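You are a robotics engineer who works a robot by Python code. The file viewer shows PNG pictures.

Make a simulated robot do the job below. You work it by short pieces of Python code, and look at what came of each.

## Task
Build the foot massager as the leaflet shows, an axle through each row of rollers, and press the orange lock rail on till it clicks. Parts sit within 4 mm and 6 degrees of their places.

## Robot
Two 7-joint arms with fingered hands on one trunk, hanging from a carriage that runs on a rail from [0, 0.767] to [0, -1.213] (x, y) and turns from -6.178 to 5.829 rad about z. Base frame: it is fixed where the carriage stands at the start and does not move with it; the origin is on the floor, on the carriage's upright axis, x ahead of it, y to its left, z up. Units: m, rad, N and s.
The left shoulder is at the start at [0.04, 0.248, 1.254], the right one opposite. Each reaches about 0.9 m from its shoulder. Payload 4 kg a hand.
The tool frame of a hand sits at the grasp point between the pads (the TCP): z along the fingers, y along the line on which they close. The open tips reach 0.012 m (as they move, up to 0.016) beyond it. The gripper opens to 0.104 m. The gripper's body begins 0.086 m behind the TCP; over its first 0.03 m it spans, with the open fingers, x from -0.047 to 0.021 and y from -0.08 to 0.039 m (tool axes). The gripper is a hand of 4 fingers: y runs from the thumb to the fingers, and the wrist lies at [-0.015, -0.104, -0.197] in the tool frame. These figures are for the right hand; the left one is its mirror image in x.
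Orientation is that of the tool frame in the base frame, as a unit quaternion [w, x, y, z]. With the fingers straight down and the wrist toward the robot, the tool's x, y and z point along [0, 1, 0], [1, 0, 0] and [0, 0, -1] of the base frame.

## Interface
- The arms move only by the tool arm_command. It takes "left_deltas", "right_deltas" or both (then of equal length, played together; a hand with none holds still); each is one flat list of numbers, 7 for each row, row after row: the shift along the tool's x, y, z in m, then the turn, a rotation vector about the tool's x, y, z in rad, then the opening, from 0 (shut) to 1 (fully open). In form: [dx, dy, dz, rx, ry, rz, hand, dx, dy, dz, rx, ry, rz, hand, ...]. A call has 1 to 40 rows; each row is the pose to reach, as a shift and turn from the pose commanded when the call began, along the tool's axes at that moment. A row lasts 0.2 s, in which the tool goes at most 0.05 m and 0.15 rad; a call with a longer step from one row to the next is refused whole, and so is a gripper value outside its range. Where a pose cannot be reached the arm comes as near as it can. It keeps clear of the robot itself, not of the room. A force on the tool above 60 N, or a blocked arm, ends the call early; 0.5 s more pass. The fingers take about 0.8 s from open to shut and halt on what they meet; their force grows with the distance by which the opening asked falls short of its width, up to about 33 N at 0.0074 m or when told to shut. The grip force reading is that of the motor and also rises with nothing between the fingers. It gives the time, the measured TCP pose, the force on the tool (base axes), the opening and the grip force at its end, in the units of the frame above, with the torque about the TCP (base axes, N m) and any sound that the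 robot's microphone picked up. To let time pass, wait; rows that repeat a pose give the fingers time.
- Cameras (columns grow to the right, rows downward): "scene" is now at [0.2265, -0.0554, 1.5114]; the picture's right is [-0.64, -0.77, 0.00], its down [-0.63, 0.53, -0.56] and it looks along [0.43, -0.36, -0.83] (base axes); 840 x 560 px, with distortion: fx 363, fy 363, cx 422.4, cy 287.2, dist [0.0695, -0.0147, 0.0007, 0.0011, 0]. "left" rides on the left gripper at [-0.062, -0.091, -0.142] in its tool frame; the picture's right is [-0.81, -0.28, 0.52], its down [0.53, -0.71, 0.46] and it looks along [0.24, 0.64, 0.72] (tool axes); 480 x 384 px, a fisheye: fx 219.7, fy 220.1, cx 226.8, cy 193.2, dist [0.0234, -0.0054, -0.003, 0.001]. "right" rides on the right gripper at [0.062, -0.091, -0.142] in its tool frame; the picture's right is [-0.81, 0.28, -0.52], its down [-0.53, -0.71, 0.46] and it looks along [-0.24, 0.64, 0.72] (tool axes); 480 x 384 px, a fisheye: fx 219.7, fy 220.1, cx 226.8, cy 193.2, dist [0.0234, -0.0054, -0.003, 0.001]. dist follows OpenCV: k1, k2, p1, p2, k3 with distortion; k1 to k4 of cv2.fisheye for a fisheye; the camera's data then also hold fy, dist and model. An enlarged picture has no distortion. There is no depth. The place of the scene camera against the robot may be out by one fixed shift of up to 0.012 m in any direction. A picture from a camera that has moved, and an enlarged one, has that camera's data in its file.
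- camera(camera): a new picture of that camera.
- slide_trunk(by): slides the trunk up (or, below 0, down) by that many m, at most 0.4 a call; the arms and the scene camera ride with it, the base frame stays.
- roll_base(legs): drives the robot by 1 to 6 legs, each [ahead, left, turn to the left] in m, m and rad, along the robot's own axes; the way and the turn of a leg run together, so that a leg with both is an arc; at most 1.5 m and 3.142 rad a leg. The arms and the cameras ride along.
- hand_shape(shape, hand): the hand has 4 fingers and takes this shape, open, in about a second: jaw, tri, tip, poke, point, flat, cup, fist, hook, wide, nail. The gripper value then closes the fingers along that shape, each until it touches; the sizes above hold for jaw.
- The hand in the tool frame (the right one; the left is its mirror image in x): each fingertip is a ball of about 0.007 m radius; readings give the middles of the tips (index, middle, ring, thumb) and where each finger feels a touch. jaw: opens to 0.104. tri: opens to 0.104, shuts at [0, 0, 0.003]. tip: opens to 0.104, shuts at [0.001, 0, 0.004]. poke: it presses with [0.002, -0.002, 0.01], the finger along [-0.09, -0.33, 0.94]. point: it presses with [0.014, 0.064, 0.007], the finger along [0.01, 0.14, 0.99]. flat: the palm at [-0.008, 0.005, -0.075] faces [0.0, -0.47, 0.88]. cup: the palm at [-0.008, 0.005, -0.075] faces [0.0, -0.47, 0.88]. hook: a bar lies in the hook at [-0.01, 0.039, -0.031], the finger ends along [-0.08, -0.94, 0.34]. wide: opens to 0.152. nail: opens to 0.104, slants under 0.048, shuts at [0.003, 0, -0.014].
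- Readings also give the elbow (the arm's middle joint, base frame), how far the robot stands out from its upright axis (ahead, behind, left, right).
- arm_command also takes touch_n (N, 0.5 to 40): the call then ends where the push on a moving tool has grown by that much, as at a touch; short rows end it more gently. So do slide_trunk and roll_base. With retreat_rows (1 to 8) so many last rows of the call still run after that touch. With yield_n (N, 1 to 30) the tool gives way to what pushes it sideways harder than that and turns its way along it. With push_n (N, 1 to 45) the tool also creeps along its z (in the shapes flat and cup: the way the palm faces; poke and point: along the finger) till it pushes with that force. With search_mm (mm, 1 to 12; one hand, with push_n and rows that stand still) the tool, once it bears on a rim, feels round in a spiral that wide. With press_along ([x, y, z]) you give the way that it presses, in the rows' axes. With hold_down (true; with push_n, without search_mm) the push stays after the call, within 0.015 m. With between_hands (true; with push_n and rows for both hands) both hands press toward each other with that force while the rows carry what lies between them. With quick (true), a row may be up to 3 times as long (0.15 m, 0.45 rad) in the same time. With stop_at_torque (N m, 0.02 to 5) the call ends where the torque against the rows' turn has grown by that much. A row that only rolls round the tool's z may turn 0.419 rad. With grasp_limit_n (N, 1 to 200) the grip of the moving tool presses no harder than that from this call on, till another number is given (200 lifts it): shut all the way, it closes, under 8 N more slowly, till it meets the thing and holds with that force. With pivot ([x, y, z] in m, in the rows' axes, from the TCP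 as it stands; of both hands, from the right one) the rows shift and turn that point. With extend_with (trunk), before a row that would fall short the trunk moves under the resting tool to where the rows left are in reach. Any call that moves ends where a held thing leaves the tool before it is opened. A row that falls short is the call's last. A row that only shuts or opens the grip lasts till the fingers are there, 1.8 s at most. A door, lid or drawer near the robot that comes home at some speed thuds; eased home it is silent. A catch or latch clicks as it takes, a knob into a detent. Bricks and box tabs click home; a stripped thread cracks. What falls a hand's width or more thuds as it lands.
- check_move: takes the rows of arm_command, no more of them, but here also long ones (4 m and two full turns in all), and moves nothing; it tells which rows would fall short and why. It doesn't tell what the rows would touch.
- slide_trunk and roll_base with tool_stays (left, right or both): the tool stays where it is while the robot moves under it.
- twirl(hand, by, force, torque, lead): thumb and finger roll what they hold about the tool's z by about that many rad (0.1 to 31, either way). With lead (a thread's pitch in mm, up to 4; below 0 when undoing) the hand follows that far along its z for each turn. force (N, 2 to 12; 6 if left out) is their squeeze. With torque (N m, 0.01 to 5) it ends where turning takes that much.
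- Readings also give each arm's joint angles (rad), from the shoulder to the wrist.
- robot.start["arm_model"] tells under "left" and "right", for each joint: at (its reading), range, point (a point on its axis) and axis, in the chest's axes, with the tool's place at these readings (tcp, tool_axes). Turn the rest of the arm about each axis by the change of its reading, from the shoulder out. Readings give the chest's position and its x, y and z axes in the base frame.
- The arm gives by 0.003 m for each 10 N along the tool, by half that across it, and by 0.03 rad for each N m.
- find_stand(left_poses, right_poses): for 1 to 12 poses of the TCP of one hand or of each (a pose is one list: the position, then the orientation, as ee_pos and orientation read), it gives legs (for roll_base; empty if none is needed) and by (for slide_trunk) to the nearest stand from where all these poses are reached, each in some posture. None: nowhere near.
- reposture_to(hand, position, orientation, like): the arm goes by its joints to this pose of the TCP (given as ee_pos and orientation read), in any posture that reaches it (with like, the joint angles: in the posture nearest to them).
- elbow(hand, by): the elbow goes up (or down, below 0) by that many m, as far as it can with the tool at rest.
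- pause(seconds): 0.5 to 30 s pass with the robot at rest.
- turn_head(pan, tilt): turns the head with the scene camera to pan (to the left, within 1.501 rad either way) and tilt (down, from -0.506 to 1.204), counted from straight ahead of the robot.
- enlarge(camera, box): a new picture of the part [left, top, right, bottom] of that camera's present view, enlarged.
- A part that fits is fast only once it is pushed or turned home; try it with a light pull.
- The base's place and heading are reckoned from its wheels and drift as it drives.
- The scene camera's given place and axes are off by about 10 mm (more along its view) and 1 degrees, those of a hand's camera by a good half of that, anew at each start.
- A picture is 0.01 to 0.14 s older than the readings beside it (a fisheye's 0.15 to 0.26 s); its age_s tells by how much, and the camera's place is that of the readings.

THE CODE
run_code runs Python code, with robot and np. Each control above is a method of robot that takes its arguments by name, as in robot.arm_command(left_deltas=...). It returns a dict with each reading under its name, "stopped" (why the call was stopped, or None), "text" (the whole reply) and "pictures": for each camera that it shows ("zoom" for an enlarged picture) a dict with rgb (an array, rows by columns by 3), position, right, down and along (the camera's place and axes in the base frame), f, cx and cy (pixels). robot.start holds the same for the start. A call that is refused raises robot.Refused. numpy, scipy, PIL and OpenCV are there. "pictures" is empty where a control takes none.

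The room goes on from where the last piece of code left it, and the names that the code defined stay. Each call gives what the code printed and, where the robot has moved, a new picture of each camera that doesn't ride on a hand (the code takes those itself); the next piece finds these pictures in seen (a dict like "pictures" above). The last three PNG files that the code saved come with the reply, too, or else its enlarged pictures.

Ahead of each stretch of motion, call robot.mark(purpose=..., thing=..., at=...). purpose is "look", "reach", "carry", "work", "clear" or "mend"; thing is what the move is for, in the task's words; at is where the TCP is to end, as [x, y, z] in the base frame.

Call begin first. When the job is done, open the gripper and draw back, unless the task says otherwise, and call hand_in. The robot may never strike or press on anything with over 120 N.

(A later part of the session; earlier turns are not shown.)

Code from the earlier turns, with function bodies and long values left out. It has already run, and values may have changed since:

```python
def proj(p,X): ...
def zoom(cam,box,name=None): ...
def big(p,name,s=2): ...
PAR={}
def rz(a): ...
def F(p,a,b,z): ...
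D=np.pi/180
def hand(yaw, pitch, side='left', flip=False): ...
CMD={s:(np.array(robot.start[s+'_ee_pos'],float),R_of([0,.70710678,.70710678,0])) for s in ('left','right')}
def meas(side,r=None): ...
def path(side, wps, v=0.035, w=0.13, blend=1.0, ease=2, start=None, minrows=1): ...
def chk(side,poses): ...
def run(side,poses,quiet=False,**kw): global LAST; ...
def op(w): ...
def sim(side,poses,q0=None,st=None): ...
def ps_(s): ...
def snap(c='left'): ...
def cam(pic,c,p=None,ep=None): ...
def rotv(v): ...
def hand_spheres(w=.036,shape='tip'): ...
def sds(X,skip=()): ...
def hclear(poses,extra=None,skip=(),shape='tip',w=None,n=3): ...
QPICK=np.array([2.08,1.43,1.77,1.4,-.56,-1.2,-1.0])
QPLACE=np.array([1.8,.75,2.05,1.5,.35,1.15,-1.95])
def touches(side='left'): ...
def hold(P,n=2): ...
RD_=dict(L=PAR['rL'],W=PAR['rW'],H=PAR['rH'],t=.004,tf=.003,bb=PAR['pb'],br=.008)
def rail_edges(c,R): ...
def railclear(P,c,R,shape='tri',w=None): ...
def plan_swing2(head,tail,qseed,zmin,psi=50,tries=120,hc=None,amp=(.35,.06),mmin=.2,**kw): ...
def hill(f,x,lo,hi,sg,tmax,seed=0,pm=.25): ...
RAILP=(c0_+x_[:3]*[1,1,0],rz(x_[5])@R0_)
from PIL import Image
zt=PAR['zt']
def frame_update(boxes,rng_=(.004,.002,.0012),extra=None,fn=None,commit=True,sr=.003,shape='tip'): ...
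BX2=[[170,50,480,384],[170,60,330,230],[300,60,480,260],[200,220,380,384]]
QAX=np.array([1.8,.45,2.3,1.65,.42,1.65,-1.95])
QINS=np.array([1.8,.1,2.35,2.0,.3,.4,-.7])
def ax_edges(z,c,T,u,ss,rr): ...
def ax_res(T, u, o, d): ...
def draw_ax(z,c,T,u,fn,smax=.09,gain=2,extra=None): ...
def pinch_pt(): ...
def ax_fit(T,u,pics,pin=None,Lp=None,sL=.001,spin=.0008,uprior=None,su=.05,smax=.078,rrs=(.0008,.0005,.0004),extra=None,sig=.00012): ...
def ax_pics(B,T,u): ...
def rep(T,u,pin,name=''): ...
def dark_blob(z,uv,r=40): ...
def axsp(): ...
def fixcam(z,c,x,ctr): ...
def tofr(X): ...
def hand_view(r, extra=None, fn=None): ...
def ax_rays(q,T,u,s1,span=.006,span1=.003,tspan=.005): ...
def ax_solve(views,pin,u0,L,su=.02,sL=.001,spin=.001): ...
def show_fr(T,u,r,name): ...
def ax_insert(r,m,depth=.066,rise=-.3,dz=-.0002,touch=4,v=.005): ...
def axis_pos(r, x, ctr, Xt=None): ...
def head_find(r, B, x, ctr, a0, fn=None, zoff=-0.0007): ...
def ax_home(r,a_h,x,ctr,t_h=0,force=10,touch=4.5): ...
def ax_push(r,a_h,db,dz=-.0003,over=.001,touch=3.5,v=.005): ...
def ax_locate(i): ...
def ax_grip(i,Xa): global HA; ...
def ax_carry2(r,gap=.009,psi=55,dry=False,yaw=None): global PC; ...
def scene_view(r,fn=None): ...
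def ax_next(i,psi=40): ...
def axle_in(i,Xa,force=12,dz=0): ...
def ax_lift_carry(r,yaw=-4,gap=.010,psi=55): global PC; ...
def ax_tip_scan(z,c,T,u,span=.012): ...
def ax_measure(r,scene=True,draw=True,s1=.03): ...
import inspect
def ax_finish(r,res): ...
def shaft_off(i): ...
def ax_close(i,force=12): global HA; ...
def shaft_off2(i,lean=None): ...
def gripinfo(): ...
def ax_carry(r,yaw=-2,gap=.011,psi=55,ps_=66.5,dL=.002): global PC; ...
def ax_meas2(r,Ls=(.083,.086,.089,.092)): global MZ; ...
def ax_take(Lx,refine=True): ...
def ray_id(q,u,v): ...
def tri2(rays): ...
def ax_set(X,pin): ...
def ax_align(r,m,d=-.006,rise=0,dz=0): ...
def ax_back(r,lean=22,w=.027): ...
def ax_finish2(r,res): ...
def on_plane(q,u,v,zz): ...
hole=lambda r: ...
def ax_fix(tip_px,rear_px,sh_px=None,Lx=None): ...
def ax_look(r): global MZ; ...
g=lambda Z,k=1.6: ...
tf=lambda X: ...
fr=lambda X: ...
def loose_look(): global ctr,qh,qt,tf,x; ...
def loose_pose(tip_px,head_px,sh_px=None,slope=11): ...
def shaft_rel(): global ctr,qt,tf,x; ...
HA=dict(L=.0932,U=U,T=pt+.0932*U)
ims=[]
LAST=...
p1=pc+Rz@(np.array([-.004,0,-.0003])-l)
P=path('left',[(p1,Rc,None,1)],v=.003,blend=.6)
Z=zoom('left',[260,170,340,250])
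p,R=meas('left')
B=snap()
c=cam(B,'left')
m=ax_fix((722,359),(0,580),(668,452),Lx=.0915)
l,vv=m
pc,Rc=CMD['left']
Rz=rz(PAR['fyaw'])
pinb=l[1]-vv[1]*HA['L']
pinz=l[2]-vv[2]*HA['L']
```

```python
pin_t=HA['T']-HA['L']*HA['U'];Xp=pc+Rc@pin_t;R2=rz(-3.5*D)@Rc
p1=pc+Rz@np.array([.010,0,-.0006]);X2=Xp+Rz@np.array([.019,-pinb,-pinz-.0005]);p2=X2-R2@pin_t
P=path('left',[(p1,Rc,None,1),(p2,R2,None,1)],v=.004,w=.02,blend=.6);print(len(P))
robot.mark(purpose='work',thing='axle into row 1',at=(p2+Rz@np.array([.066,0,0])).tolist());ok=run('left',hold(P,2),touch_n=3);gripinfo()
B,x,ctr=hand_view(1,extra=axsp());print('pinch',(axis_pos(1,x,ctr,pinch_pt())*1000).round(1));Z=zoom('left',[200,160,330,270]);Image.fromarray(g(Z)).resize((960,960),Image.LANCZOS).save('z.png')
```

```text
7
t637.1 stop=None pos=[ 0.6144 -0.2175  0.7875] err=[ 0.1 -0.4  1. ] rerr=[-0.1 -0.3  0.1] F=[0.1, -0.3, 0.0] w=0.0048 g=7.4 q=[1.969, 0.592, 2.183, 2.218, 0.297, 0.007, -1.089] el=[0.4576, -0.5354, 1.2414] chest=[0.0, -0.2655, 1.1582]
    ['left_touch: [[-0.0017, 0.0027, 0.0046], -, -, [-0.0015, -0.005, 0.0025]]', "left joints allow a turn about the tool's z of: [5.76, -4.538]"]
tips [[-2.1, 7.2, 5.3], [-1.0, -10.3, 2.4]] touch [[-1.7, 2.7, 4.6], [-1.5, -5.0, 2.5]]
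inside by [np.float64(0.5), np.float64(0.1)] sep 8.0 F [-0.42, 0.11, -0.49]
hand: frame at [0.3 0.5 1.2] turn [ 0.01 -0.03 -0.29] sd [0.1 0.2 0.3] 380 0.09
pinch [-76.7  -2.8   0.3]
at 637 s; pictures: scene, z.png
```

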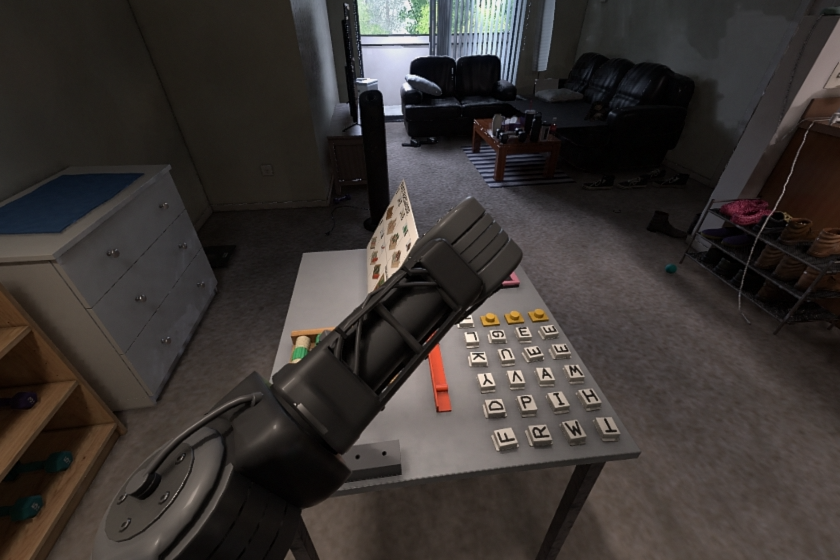

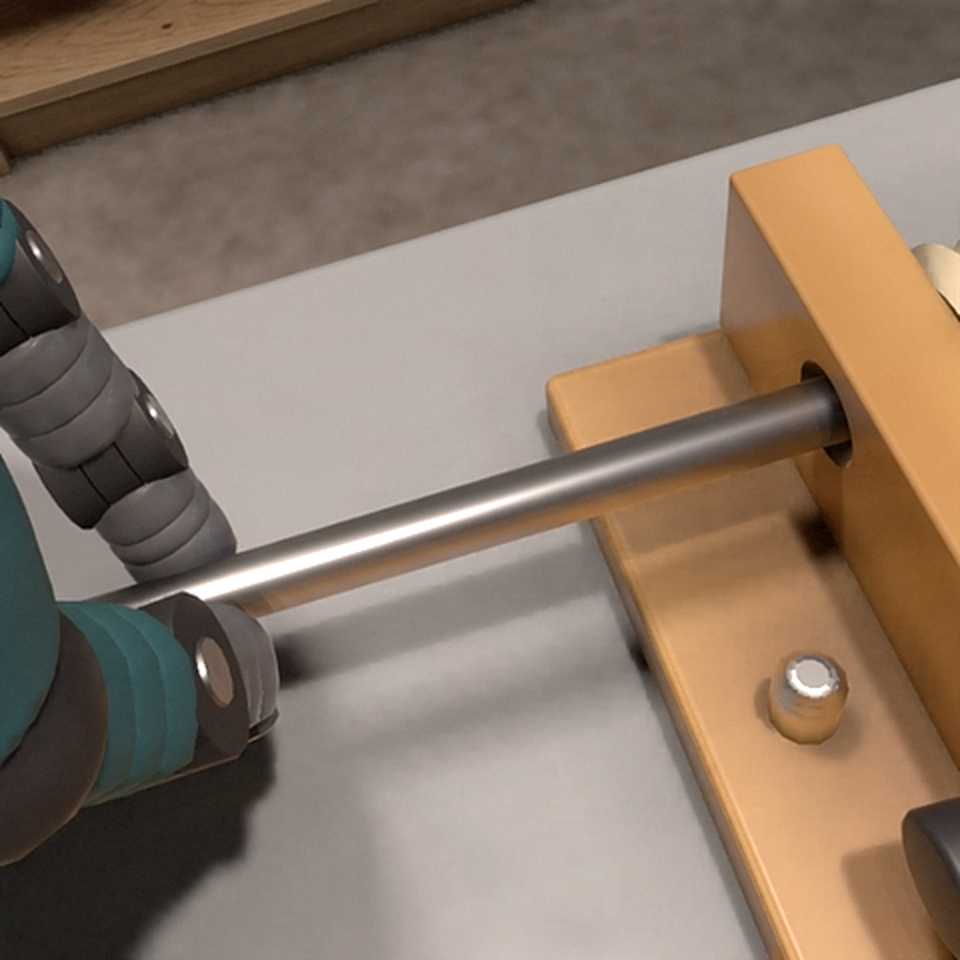

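```python
pc,Rc=CMD['left'];p1=pc+Rz@np.array([.012,.0008,-.0008]);p2=pc+Rz@np.array([.0655,.001,-.0012])
P=path('left',[(p1,Rc,None,.8),(p2,Rc,None,1)],v=.005,blend=.6)
ok=run('left',hold(P,3),touch_n=4);gripinfo();HA['L']=.0925;B=snap();big(B,'l')
```

```text
t641.0 stop=None pos=[ 0.6812 -0.2158  0.7851] err=[ 1.4 -0.2 -0.2] rerr=[-0.1 -0.3  0.1] F=[0.0, -0.5, -1.1] w=0.0042 g=7.5 q=[1.953, 0.677, 2.128, 2.009, 0.253, 0.141, -1.11] el=[0.4776, -0.5169, 1.2331] chest=[0.0, -0.2655, 1.1582]
    ['left_touch: [[-0.0014, 0.0027, 0.0043], -, -, [-0.0007, -0.0052, 0.0031]]', "left joints allow a turn about the tool's z of: [5.585, -4.538]"]
tips [[-0.6, 7.1, 3.9], [-1.0, -10.3, 2.4]] touch [[-1.4, 2.7, 4.3], [-0.7, -5.2, 3.1]]
inside by [np.float64(-0.0), np.float64(-0.8)] sep 8.0 F [-0.12, 0.42, -0.38]
at 641 s; pictures: scene, l.png
```

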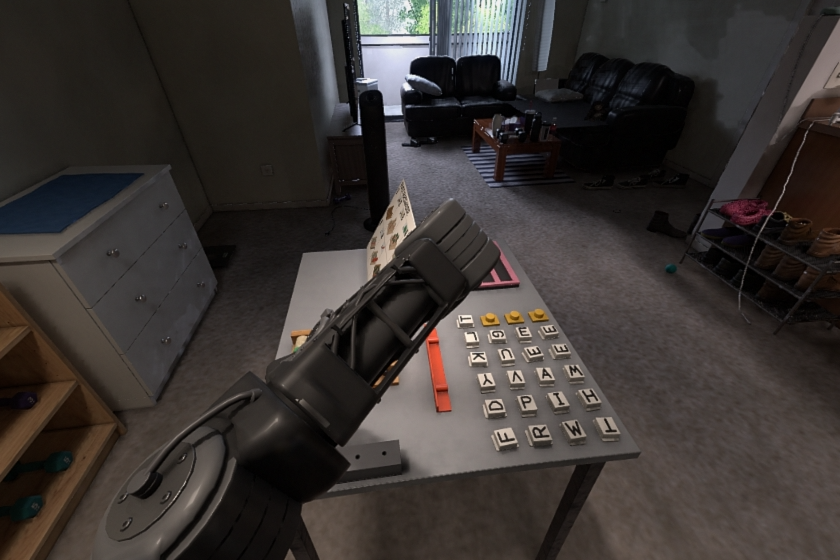

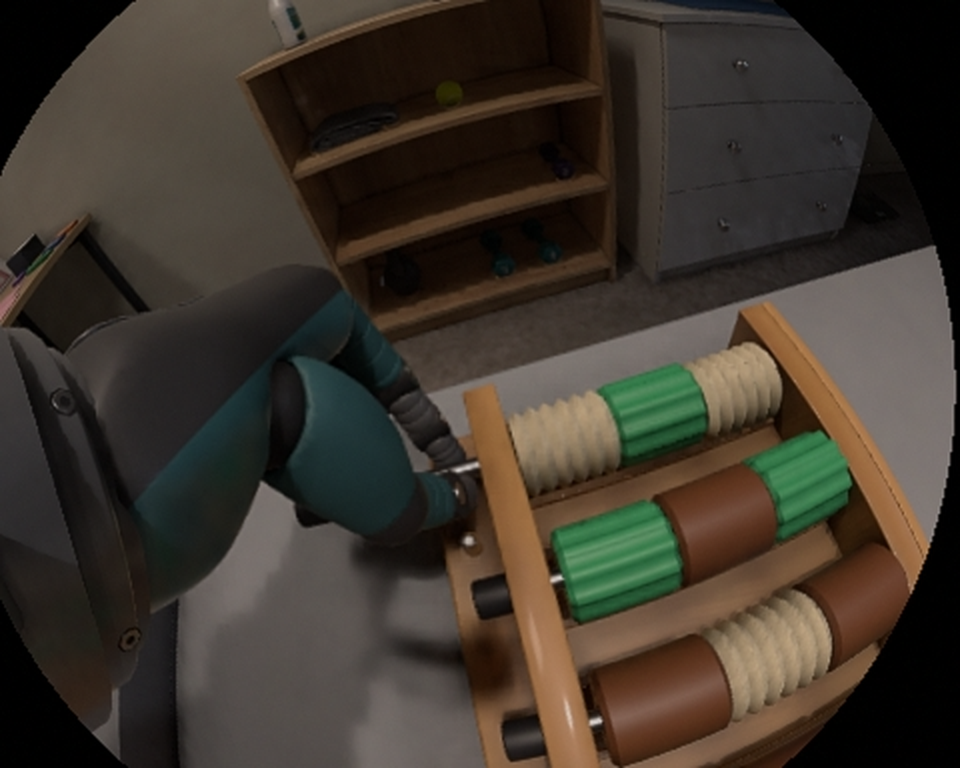

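```python
res=ax_back(1,lean=21,w=.024)
```

```text
hand: frame at [1.5 1.  1.2] turn [-0.05 -0.   -0.23] sd [0.1 0.3 0.4] 336 0.09
pinch [-11.6  -1.9  -2.5] depth 80.9
lean 18.2 -> 21.0
t643.7 stop=None pos=[ 0.6161 -0.2162  0.7855] err=[ 0.1 -1.3  0.5] rerr=[ 0.2 -0.   0. ] F=[0.1, 1.1, -0.7] w=0.0267 g=0.0 q=[1.936, 0.585, 2.208, 2.231, 0.298, -0.045, -1.037] el=[0.454, -0.5375, 1.2341] chest=[0.0, -0.2655, 1.1582]
    ["left joints allow a turn about the tool's z of: [5.76, -4.538]"]
hand: frame at [-1.2  0.8  2.4] turn [ 0.04 -0.1  -0.26] sd [0.1 0.2 0.3] 421 0.1
head underside at -66.5 across -0.4 score 0.37
pinch [-74.1  -1.7  -2.4]
at 644 s; pictures: scene, l.png, z.png
```

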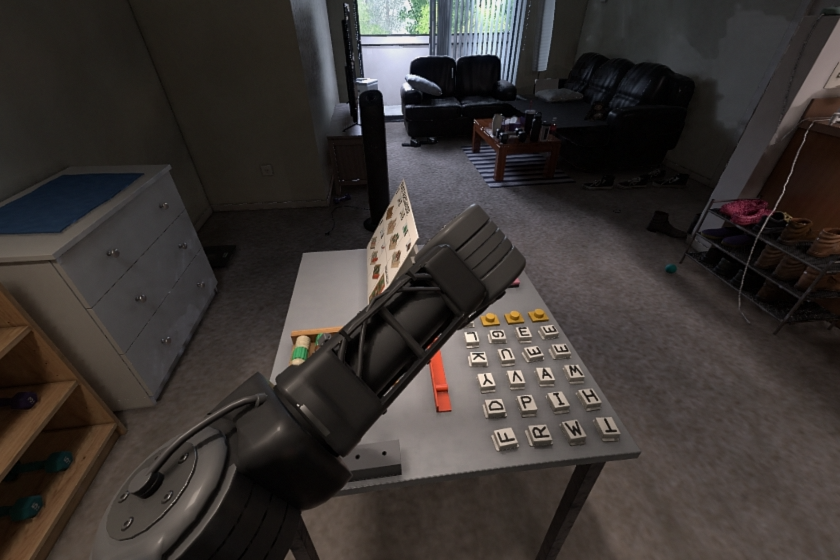

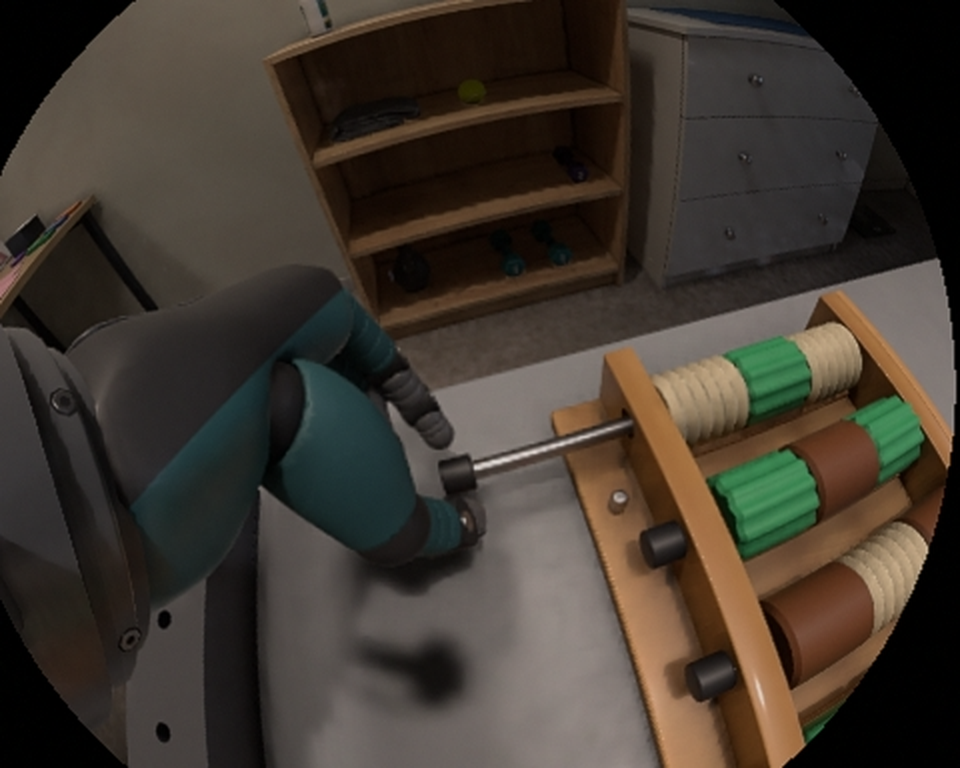

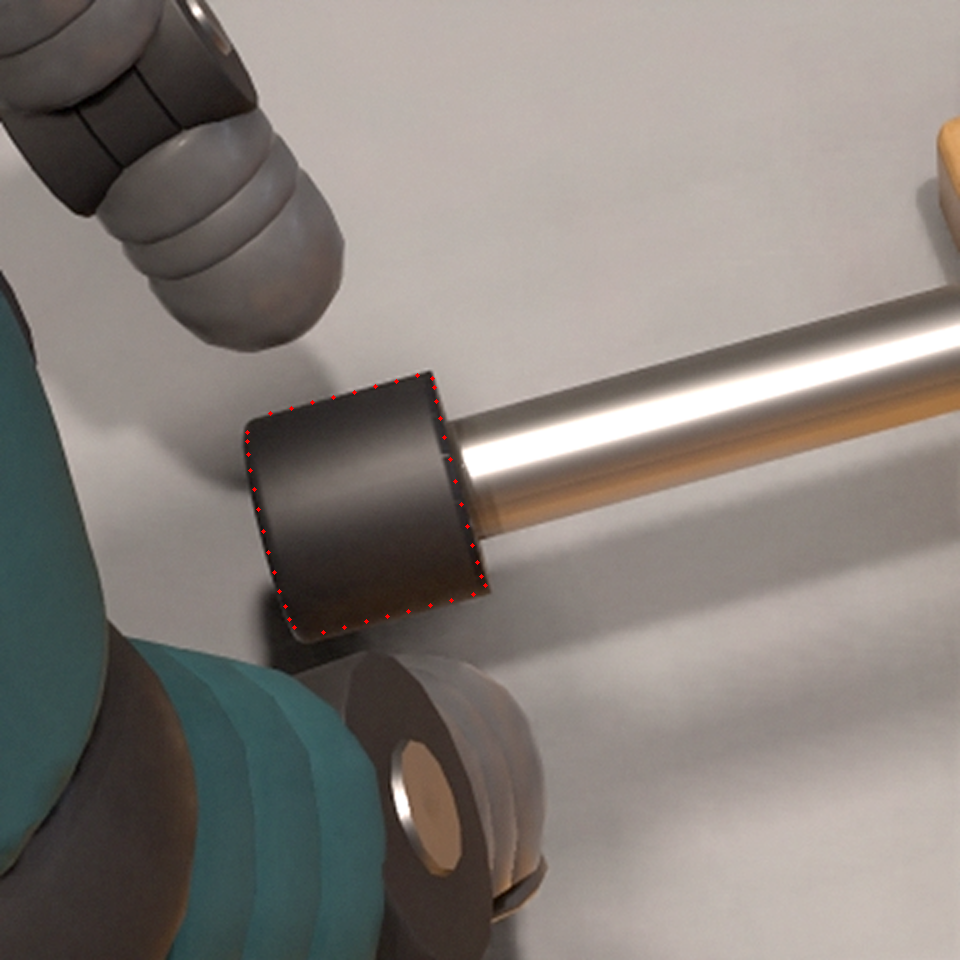

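```python
out=ax_finish2(1,res)
```

```text
t645.2 stop=None pos=[ 0.6165 -0.2162  0.7853] err=[ 0.5 -1.3  0.3] rerr=[ 0.2 -0.   0. ] F=[0.9, -0.4, 0.7] w=0.0096 g=9.2 q=[1.936, 0.585, 2.208, 2.229, 0.298, -0.044, -1.038] el=[0.454, -0.5375, 1.2341] chest=[0.0001, -0.2655, 1.1582]
    ['left_touch: [[-0.0019, 0.0048, 0.0029], -, -, [0.0004, -0.0087, 0.0029]]', "left joints allow a turn about the tool's z of: [5.76, -4.538]"]
[[-0.0005, 0.0103, 0.0041], [0.0091, -0.0039, -0.053], [0.025, -0.0066, -0.061], [0.0006, -0.0148, 0.0035]]
hand: frame at [-0.2  0.5  1.7] turn [-0.01  0.04 -0.23] sd [0.1 0.2 0.3] 427 0.09
head underside at -66.6 across -0.5 score 0.26
pinch [-74.9  -2.4  -2.1]
t649.0 stop=None pos=[ 0.6846 -0.2132  0.7846] err=[ 1.   0.2 -0.3] rerr=[ 0.2 -0.   0.1] F=[-2.7, 0.6, 0.1] w=0.0086 g=9.8 q=[1.929, 0.67, 2.142, 2.021, 0.248, 0.096, -1.061] el=[0.4768, -0.5231, 1.2256] chest=[-0.0004, -0.2655, 1.1582]
    ['left_touch: [[-0.0008, 0.0054, 0.004], -, -, [0.0002, -0.0093, 0.0033]]', "left joints allow a turn about the tool's z of: [5.585, -4.538]"]
[-1.99, 0.02, -0.4]
hand: frame at [1.  0.4 1.4] turn [-0.02  0.02 -0.22] sd [0.1 0.3 0.4] 253 0.1
pinch [-8.2  0.5 -3.3]
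head underside at -0.3 across 1.2 score 0.31
at 649 s; pictures: scene, l.png, z.png
```

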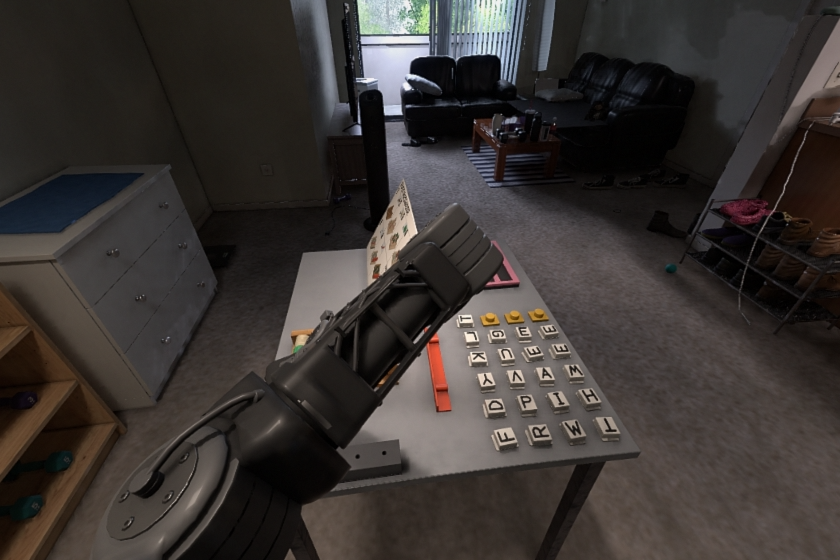

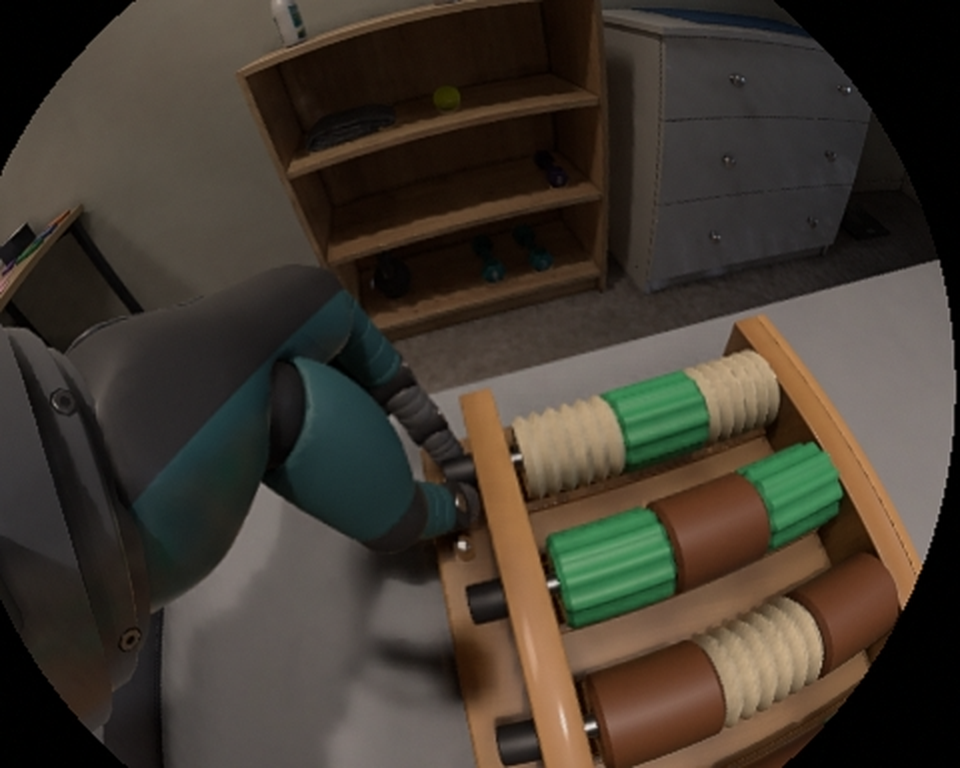

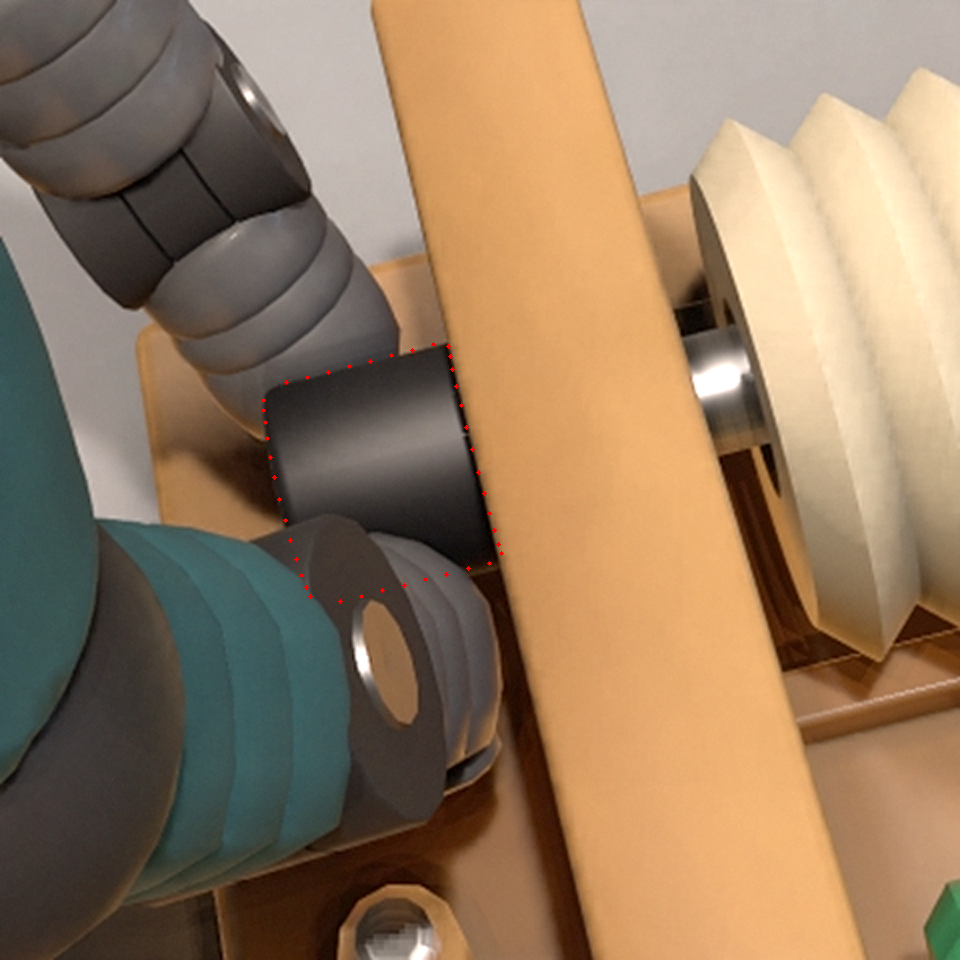

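```python
pc,Rc=CMD['left'];print(Rc.round(3),hand(0,0).round(2),hand(0,20).round(2))
```

```text
[[-0.927 -0.111  0.358]
 [-0.105  0.994  0.034]
 [-0.36  -0.006 -0.933]] [[ 0.  0.  1.]
 [ 0.  1.  0.]
 [-1.  0.  0.]] [[-0.34  0.    0.94]
 [ 0.    1.    0.  ]
 [-0.94  0.   -0.34]]
at 649 s; pictures: none, as the robot has not moved
```

```python
ok,B,x,ctr,l=out;Rz=rz(PAR['fyaw']);p,R=meas('left');pc,Rc=CMD['left'];off=x[:3]+(pc-p)*.5;print(off)
BALL=np.array([-.0005,-.0007,.003]);Rh=hand(PAR['fyaw']/D,90);wH=.038
tp=lambda a,b,z:F(PAR,a,b,z)+off-Rh@BALL
wps=[(pc+[-.002,0,.014],Rc,None,.4),(pc+[-.002,-.006,.036],Rc,op(.03),.8),(tp(-.050,.012,.072),Rh,op(wH),1),(tp(-.048,0,.060),Rh,op(wH),.6),(tp(-.048,0,.037),Rh,op(wH),.3)]
P=path('left',wps,v=.03,w=.1,blend=.7,start=(pc,Rc,op(.023)));print(len(P),chk('left',P+[(tp(-.0536-.07,0,.037)*k+(1-k)*P[-1][0],Rh,op(wH)) for k in (.5,1)]).split('\n')[0])
print(hclear(P[4:],n=6));print(hclear(P[-1:],n=6));print(ps_(sim('left',P)))
print(hclear([(tp(-.0536,0,.037),Rh,op(wH))],n=3))
```

```text
[0.00052187 0.00030325 0.00148691]
11 every row is in reach
[(-2, 'r31', 6, 4), (2, 'r41', 6, 4), (4, 'nearwall', 5, 4), (6, 'r21', 6, 0), (17, 'base', 6, 4), (22, 'r32', 6, 4)]
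[(-2, 'r31', 0, 4), (2, 'r41', 0, 4), (4, 'nearwall', 0, 4), (6, 'r21', 0, 0), (17, 'base', 0, 4), (22, 'r32', 0, 4)]
{'e': np.float64(0.0002), 'm': 0.41, 'c': 0.157, 'q': array([ 2.03,  0.69,  2.15,  1.66,  0.09,  0.67, -1.22]), 'el': array([ 0.48, -0.51,  1.25]), 'dq': 0.14}
[(-2, 'nearwall', 0, 4), (-2, 'r31', 0, 4), (2, 'r41', 0, 4)]
at 649 s; pictures: scene
```

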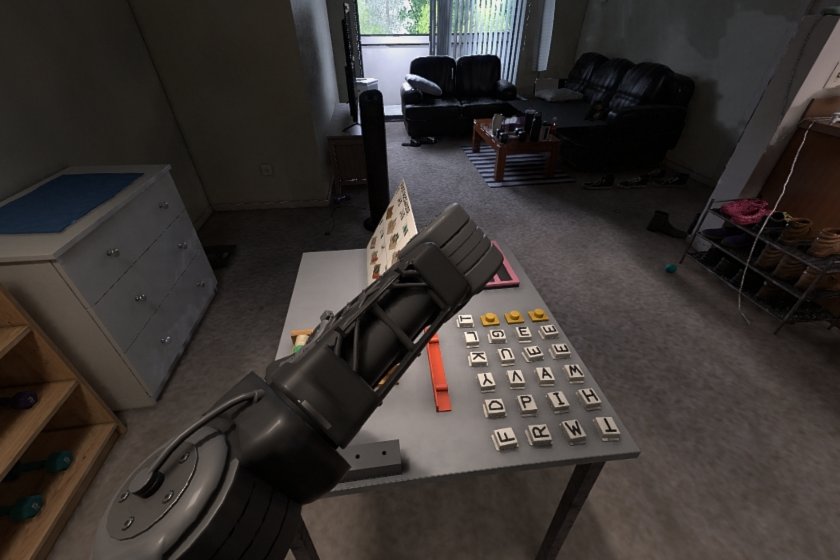

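```python
print((hand_spheres(.038,'tip')[:9]*1000).round(1))
for w_ in (.038,.040,.042,.044):
    for b_ in (0,-.001):
        print(w_,b_,hclear([(tp(-.048,b_,.038)-off,Rh,op(w_))],n=4))
```

```text
[[  0.   21.    4.    7. ]
 [ -3.   29.  -12.    8. ]
 [ -6.   37.5 -35.    9. ]
 [-10.   28.  -70.   12. ]
 [  0.  -25.    4.    9. ]
 [  0.  -31.  -15.   11. ]
 [ -3.  -35.5 -45.   13. ]
 [ -5.  -30.  -75.   18. ]
 [ 26.    3.  -38.    8. ]]
0.038 0 [(-2, 'r31', 0, 0), (2, 'r41', 0, 4), (3, 'nearwall', 0, 4), (6, 'r21', 0, 0)]
0.038 -0.001 [(-3, 'r31', 0, 0), (1, 'r41', 0, 4), (3, 'nearwall', 0, 4), (7, 'r21', 0, 1)]
0.04 0 [(-1, 'r31', 0, 0), (1, 'r41', 0, 4), (3, 'nearwall', 0, 4), (5, 'r21', 0, 0)]
0.04 -0.001 [(-2, 'r31', 0, 0), (0, 'r41', 0, 4), (3, 'nearwall', 0, 4), (6, 'r21', 0, 0)]
0.042 0 [(0, 'r31', 0, 0), (0, 'r41', 0, 4), (3, 'nearwall', 0, 4), (4, 'r21', 0, 0)]
0.042 -0.001 [(-1, 'r31', 0, 0), (-1, 'r41', 0, 4), (3, 'nearwall', 0, 4), (5, 'r21', 0, 0)]
0.044 0 [(-1, 'r41', 0, 4), (1, 'r31', 0, 0), (3, 'nearwall', 0, 4), (3, 'r21', 0, 0)]
0.044 -0.001 [(-2, 'r41', 0, 4), (0, 'r31', 0, 0), (3, 'nearwall', 0, 4), (4, 'r21', 0, 0)]
at 649 s; pictures: none, as the robot has not moved
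```

```python
wH=.039;pc,Rc=CMD['left']
robot.mark(purpose='clear',thing='axle',at=(pc+[-.002,-.006,.036]).tolist());run('left',[(pc,Rc,op(.023))],quiet=True);print(touches())
wps=[(pc+[-.002,0,.014],Rc,None,.4),(pc+[-.002,-.006,.036],Rc,op(.03),.8),(tp(-.050,.012,.072),Rh,op(wH),1),(tp(-.048,0,.060),Rh,op(wH),.6)]
P=path('left',wps,v=.03,w=.1,blend=.7)
robot.mark(purpose='reach',thing='frame',at=tp(-.048,0,.038).tolist());ok=run('left',P);print(LAST['left_fingertips'])
B,x,ctr=hand_view(3);big(B,'l');Ri=rotv(x[3:]).T;tf=lambda X:Ri@(X-ctr-x[:3])+ctr;p,R=meas('left');ft=np.array(LAST['left_fingertips'])
print([(tofr(tf(p+R@ft[k]))*1000).round(1) for k in (0,3)])
```

```text
[array([-0.0073, -0.0226,  0.0052])]
t652.3 stop=None pos=[ 0.7223 -0.3195  0.8153] err=[ 1.8 -0.7  0. ] rerr=[ 0.1 -0.2  0.3] F=[0.0, 0.3, -0.2] w=0.0359 g=0.0 q=[2.037, 0.641, 2.1, 1.681, 0.166, 0.698, -1.288] el=[0.4715, -0.5201, 1.2559] chest=[-0.0007, -0.264, 1.1598]
    ["left joints allow a turn about the tool's z of: [4.363, -6.283]"]
[[0.0002, 0.0257, 0.0043], [0.0091, -0.0043, -0.0465], [0.0245, -0.0069, -0.0561], [0.0003, -0.0278, 0.0024]]
hand: frame at [1.2 0.7 1.2] turn [-0.05 -0.01 -0.14] sd [0.1 0.2 0.3] 259 0.12
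[array([-47.7,  25.3,  59.1]), array([-47.5, -28.2,  60.8])]
at 652 s; pictures: scene, l.png
```

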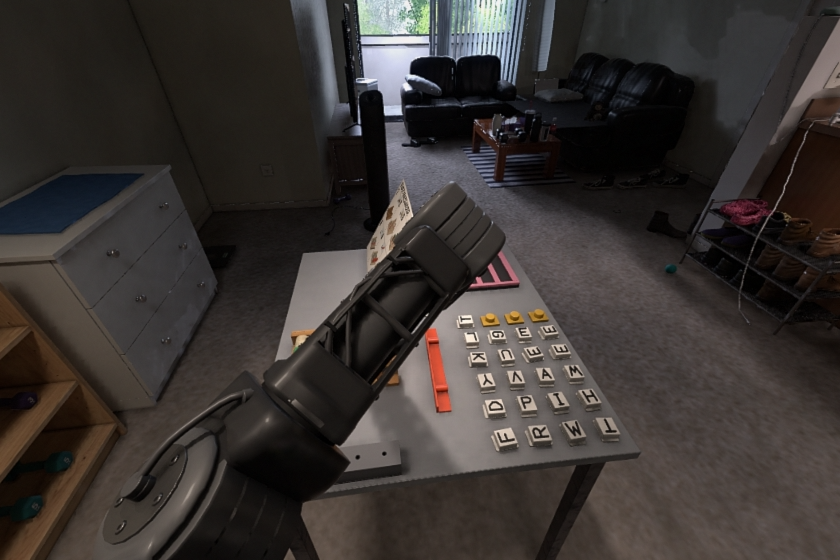

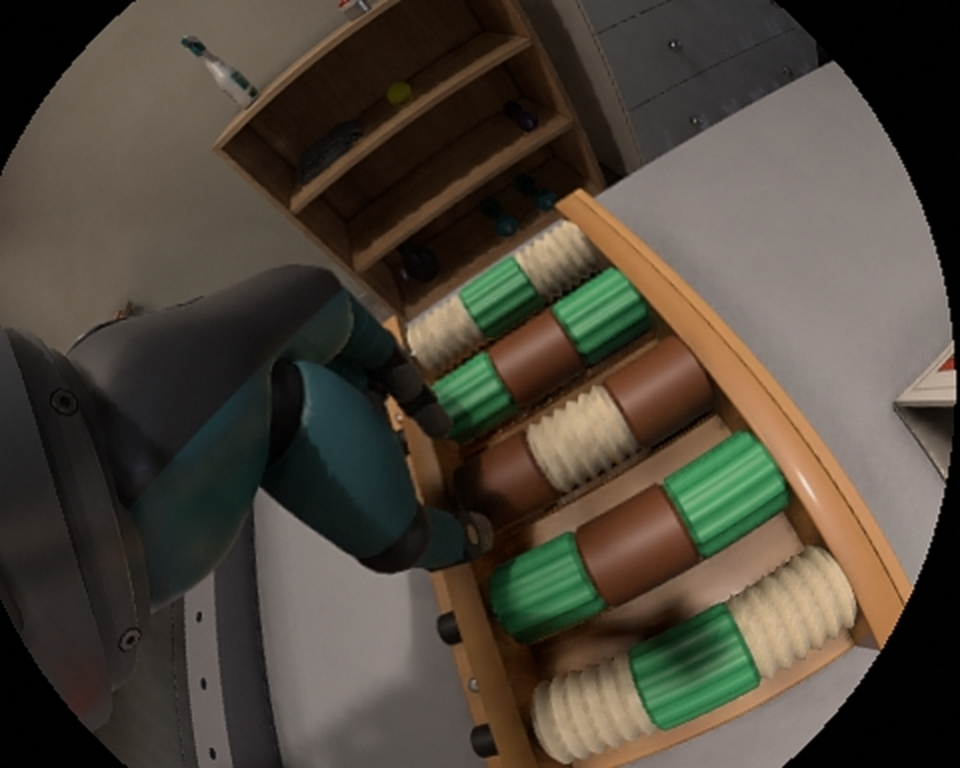

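```python
pc,Rc=CMD['left'];p1=pc+Rz@np.array([-.001,.0013,-.0225]);p2=p1+Rz@np.array([-.077,0,0])
ok=run('left',path('left',[(p1,Rc)],v=.006,blend=.5),touch_n=3.5)
if ok:
    robot.mark(purpose='work',thing='frame',at=p2.tolist())
    ok=run('left',hold(path('left',[(p1+Rz@np.array([-.009,0,0]),Rc,None,.8),(p2,Rc)],v=.005,blend=.8),2),touch_n=16);print(LAST['left_fingertips'],LAST.get('left_mean force'))
B=snap();big(B,'l')
```

```text
t653.8 stop=None pos=[ 0.7194 -0.3177  0.7932] err=[-0.1 -0.2  0.4] rerr=[ 0.  -0.2  0.3] F=[0.6, 0.2, -0.1] w=0.0359 g=0.0 q=[1.99, 0.668, 2.149, 1.658, 0.169, 0.672, -1.265] el=[0.4754, -0.5154, 1.2411] chest=[-0.0007, -0.264, 1.1598]
    ["left joints allow a turn about the tool's z of: [3.84, -6.283]"]
t657.9 stop=None pos=[ 0.6483 -0.3187  0.7949] err=[ 5.8 -0.6  2.1] rerr=[ 0.1 -0.7 -0.1] F=[7.1, -0.6, 1.9] w=0.0359 g=0.6 q=[2.039, 0.527, 2.178, 1.936, 0.192, 0.522, -1.227] el=[0.4387, -0.5395, 1.2635] chest=[0.0004, -0.2646, 1.1595]
    ['left_touch: [[0.0031, 0.0245, 0.0113], -, -, [0.0021, -0.0305, 0.0041]]', "left joints allow a turn about the tool's z of: [3.491, -4.712]"]
[[-0.0008, 0.0231, 0.0038], [0.0095, -0.0038, -0.0494], [0.0251, -0.0068, -0.0574], [-0.0029, -0.0241, 0.0021]] [7.33, -0.01, 1.96]
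at 658 s; pictures: scene, l.png
```

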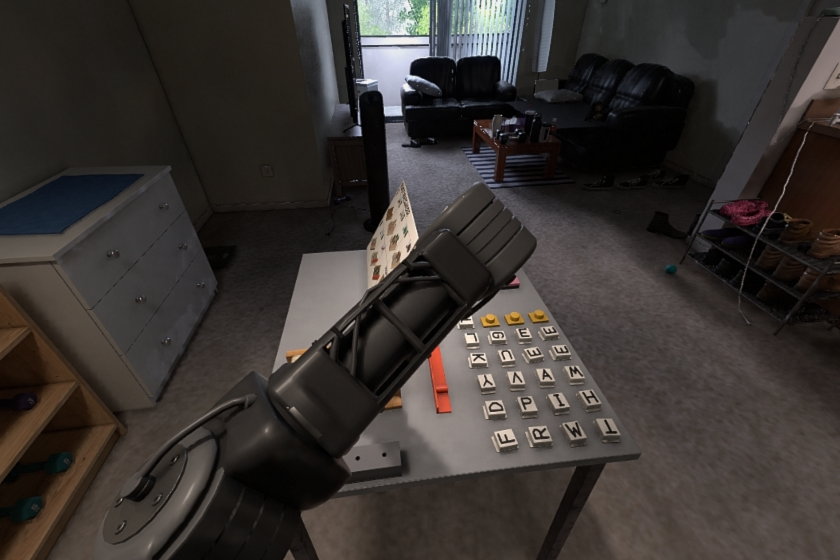

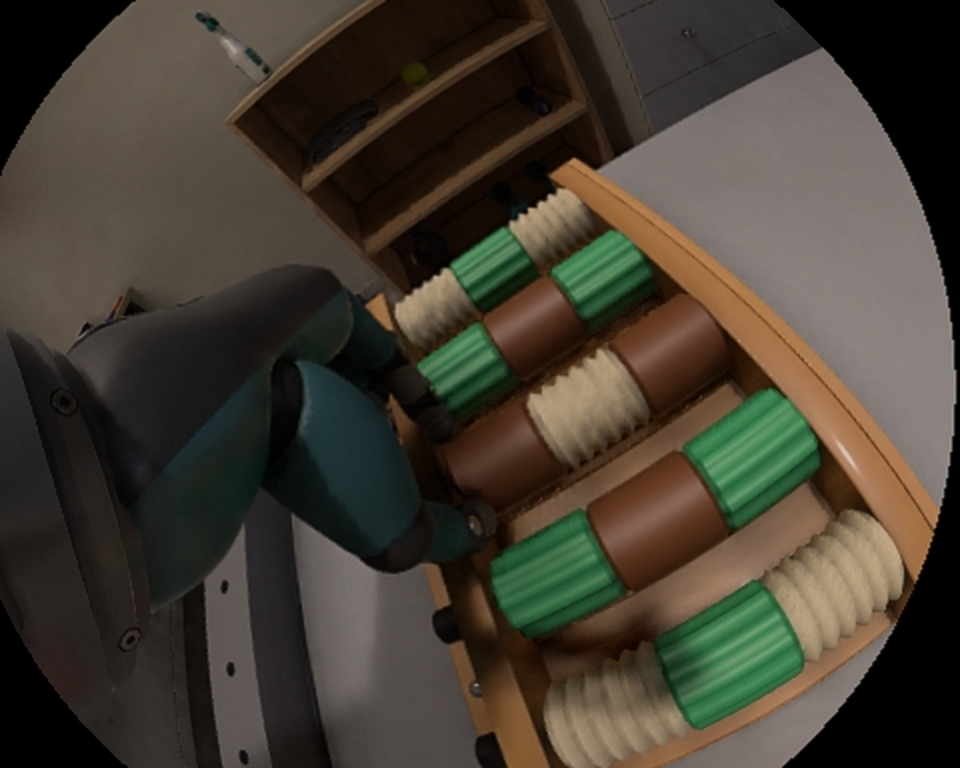

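```python
PAR['fx']-=.061;PAR['fy']-=.0004
print(BX2)
x=frame_update(BX2,rng_=(.008,.005,.003,.002,.0012),fn='z');x=frame_update(BX2,fn='z')
print(RAILP)
```

```text
[[170, 50, 480, 384], [170, 60, 330, 230], [300, 60, 480, 260], [200, 220, 380, 384]]
shift [-3.4  1.5  1.3] turn [ 0.09 -0.    1.05] sd [0.1 0.1 0.1] 355 pts, med 0.06
frame 0.704 -0.3184 1.47
shift [ 0.  -0.   1.1] turn [ 0.05  0.   -0.01] sd [0.1 0.1 0.1] 343 pts, med 0.05
frame 0.7041 -0.3184 1.46
(array([ 0.71408385, -0.56601424,  0.76265725]), array([[-9.99530616e-01, -3.40124810e-18,  3.06357194e-02],
       [ 3.06357194e-02, -1.10970190e-16,  9.99530616e-01],
       [ 0.00000000e+00,  1.00000000e+00,  1.11022302e-16]]))
at 658 s; pictures: z.png
```

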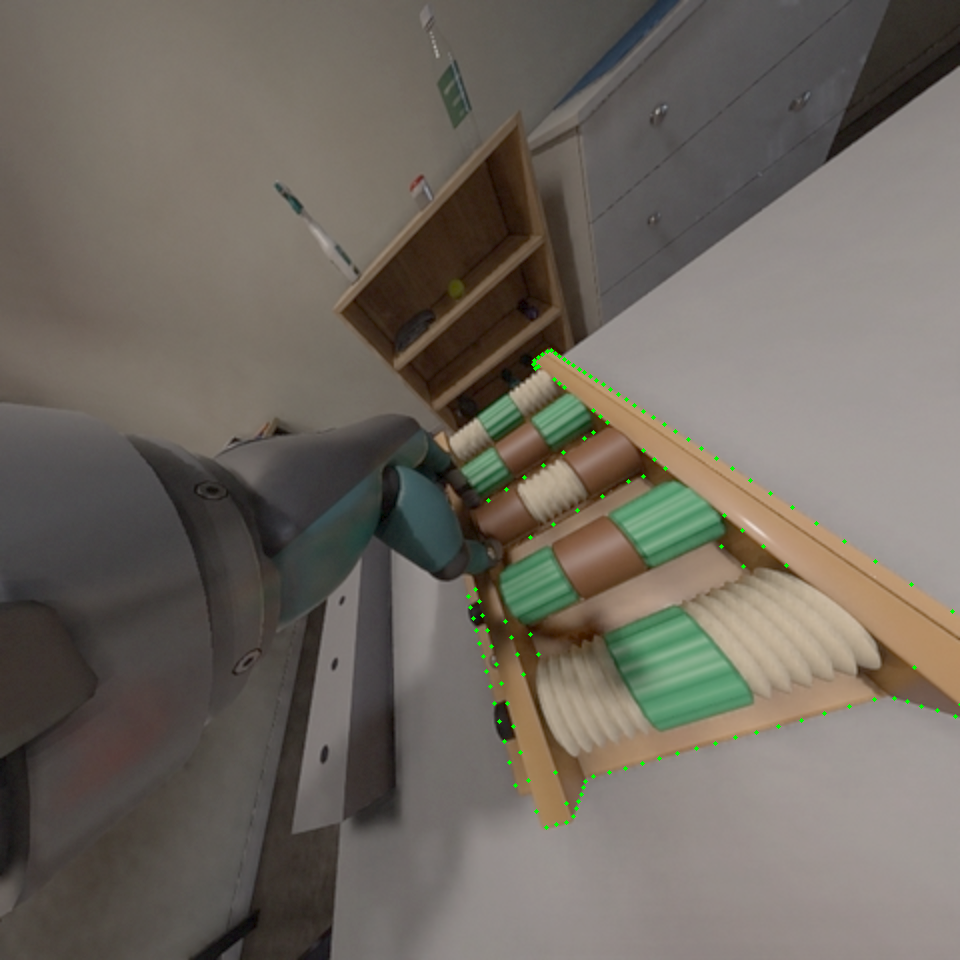

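```python
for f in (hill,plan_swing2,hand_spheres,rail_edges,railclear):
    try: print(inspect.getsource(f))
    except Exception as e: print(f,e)
print(RD_,QPICK,QPLACE,QAX,QINS);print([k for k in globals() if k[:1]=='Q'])
print(sds(np.array([[.7,-.66,zt+.03]])))
```

```text
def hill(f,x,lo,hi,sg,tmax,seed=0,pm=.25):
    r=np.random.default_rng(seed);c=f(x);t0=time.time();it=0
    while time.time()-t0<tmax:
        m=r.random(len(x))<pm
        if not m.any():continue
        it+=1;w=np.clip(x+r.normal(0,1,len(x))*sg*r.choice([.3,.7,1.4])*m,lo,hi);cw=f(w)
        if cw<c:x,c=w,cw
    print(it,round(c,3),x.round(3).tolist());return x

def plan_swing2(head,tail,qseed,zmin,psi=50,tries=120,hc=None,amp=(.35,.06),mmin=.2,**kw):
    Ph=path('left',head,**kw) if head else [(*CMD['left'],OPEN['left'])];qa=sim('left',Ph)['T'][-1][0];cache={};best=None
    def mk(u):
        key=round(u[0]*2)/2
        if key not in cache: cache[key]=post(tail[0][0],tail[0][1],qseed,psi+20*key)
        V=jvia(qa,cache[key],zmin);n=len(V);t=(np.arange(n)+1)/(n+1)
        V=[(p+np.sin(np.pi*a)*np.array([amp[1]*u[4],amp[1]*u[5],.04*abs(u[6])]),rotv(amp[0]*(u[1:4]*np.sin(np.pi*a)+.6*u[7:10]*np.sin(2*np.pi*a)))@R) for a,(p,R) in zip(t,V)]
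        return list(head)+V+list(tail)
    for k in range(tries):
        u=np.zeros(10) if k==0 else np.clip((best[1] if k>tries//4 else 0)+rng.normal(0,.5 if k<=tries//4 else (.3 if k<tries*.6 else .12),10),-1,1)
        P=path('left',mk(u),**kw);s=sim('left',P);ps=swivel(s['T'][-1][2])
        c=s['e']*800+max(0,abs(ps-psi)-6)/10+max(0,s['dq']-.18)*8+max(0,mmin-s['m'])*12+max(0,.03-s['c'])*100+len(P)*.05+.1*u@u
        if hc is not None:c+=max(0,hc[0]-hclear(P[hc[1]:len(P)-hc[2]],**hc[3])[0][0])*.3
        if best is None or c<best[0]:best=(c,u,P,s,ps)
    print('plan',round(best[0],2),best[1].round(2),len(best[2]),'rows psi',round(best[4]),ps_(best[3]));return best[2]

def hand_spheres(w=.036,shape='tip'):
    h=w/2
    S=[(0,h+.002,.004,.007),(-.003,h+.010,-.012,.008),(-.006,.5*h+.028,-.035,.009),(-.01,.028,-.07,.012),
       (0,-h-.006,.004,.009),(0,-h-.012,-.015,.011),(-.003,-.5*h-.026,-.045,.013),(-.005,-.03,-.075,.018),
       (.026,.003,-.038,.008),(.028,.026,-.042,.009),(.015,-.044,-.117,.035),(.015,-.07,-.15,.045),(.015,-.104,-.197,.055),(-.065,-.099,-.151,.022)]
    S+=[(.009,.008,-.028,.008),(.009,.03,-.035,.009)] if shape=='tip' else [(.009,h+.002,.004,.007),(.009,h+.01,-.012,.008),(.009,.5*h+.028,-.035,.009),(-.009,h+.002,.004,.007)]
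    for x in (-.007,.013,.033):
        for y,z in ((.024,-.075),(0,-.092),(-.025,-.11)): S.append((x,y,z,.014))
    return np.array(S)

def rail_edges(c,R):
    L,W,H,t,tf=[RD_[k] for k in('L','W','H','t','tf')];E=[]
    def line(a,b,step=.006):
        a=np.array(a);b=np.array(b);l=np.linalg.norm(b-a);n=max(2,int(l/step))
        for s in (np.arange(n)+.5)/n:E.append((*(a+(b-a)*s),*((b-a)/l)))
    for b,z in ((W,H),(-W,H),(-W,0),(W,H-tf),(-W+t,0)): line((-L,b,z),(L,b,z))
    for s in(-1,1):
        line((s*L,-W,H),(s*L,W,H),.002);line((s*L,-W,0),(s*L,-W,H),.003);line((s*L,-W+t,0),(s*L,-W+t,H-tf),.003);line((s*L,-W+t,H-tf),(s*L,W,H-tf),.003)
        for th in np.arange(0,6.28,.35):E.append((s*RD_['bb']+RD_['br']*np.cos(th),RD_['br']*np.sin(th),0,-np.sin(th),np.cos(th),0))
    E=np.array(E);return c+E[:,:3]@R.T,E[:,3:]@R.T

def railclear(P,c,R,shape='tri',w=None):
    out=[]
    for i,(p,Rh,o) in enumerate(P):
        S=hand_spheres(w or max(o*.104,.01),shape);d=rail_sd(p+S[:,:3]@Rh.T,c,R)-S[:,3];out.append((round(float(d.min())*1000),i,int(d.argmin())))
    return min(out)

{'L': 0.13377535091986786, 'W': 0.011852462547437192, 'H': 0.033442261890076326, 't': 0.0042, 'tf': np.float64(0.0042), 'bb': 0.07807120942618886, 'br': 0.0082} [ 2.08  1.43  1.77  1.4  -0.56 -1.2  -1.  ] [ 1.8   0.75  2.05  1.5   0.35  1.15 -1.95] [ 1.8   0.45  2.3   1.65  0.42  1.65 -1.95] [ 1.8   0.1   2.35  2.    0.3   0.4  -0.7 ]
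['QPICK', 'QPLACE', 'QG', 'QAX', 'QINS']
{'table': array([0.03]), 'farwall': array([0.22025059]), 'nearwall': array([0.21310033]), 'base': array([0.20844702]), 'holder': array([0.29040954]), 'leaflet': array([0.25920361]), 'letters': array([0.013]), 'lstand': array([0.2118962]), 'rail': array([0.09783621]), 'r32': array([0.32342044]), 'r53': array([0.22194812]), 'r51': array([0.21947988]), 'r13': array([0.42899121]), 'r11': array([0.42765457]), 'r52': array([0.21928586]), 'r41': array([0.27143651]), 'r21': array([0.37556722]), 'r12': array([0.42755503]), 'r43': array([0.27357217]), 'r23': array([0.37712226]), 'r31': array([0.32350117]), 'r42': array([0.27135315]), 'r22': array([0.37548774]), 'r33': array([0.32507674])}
at 658 s; pictures: none, as the robot has not moved
```

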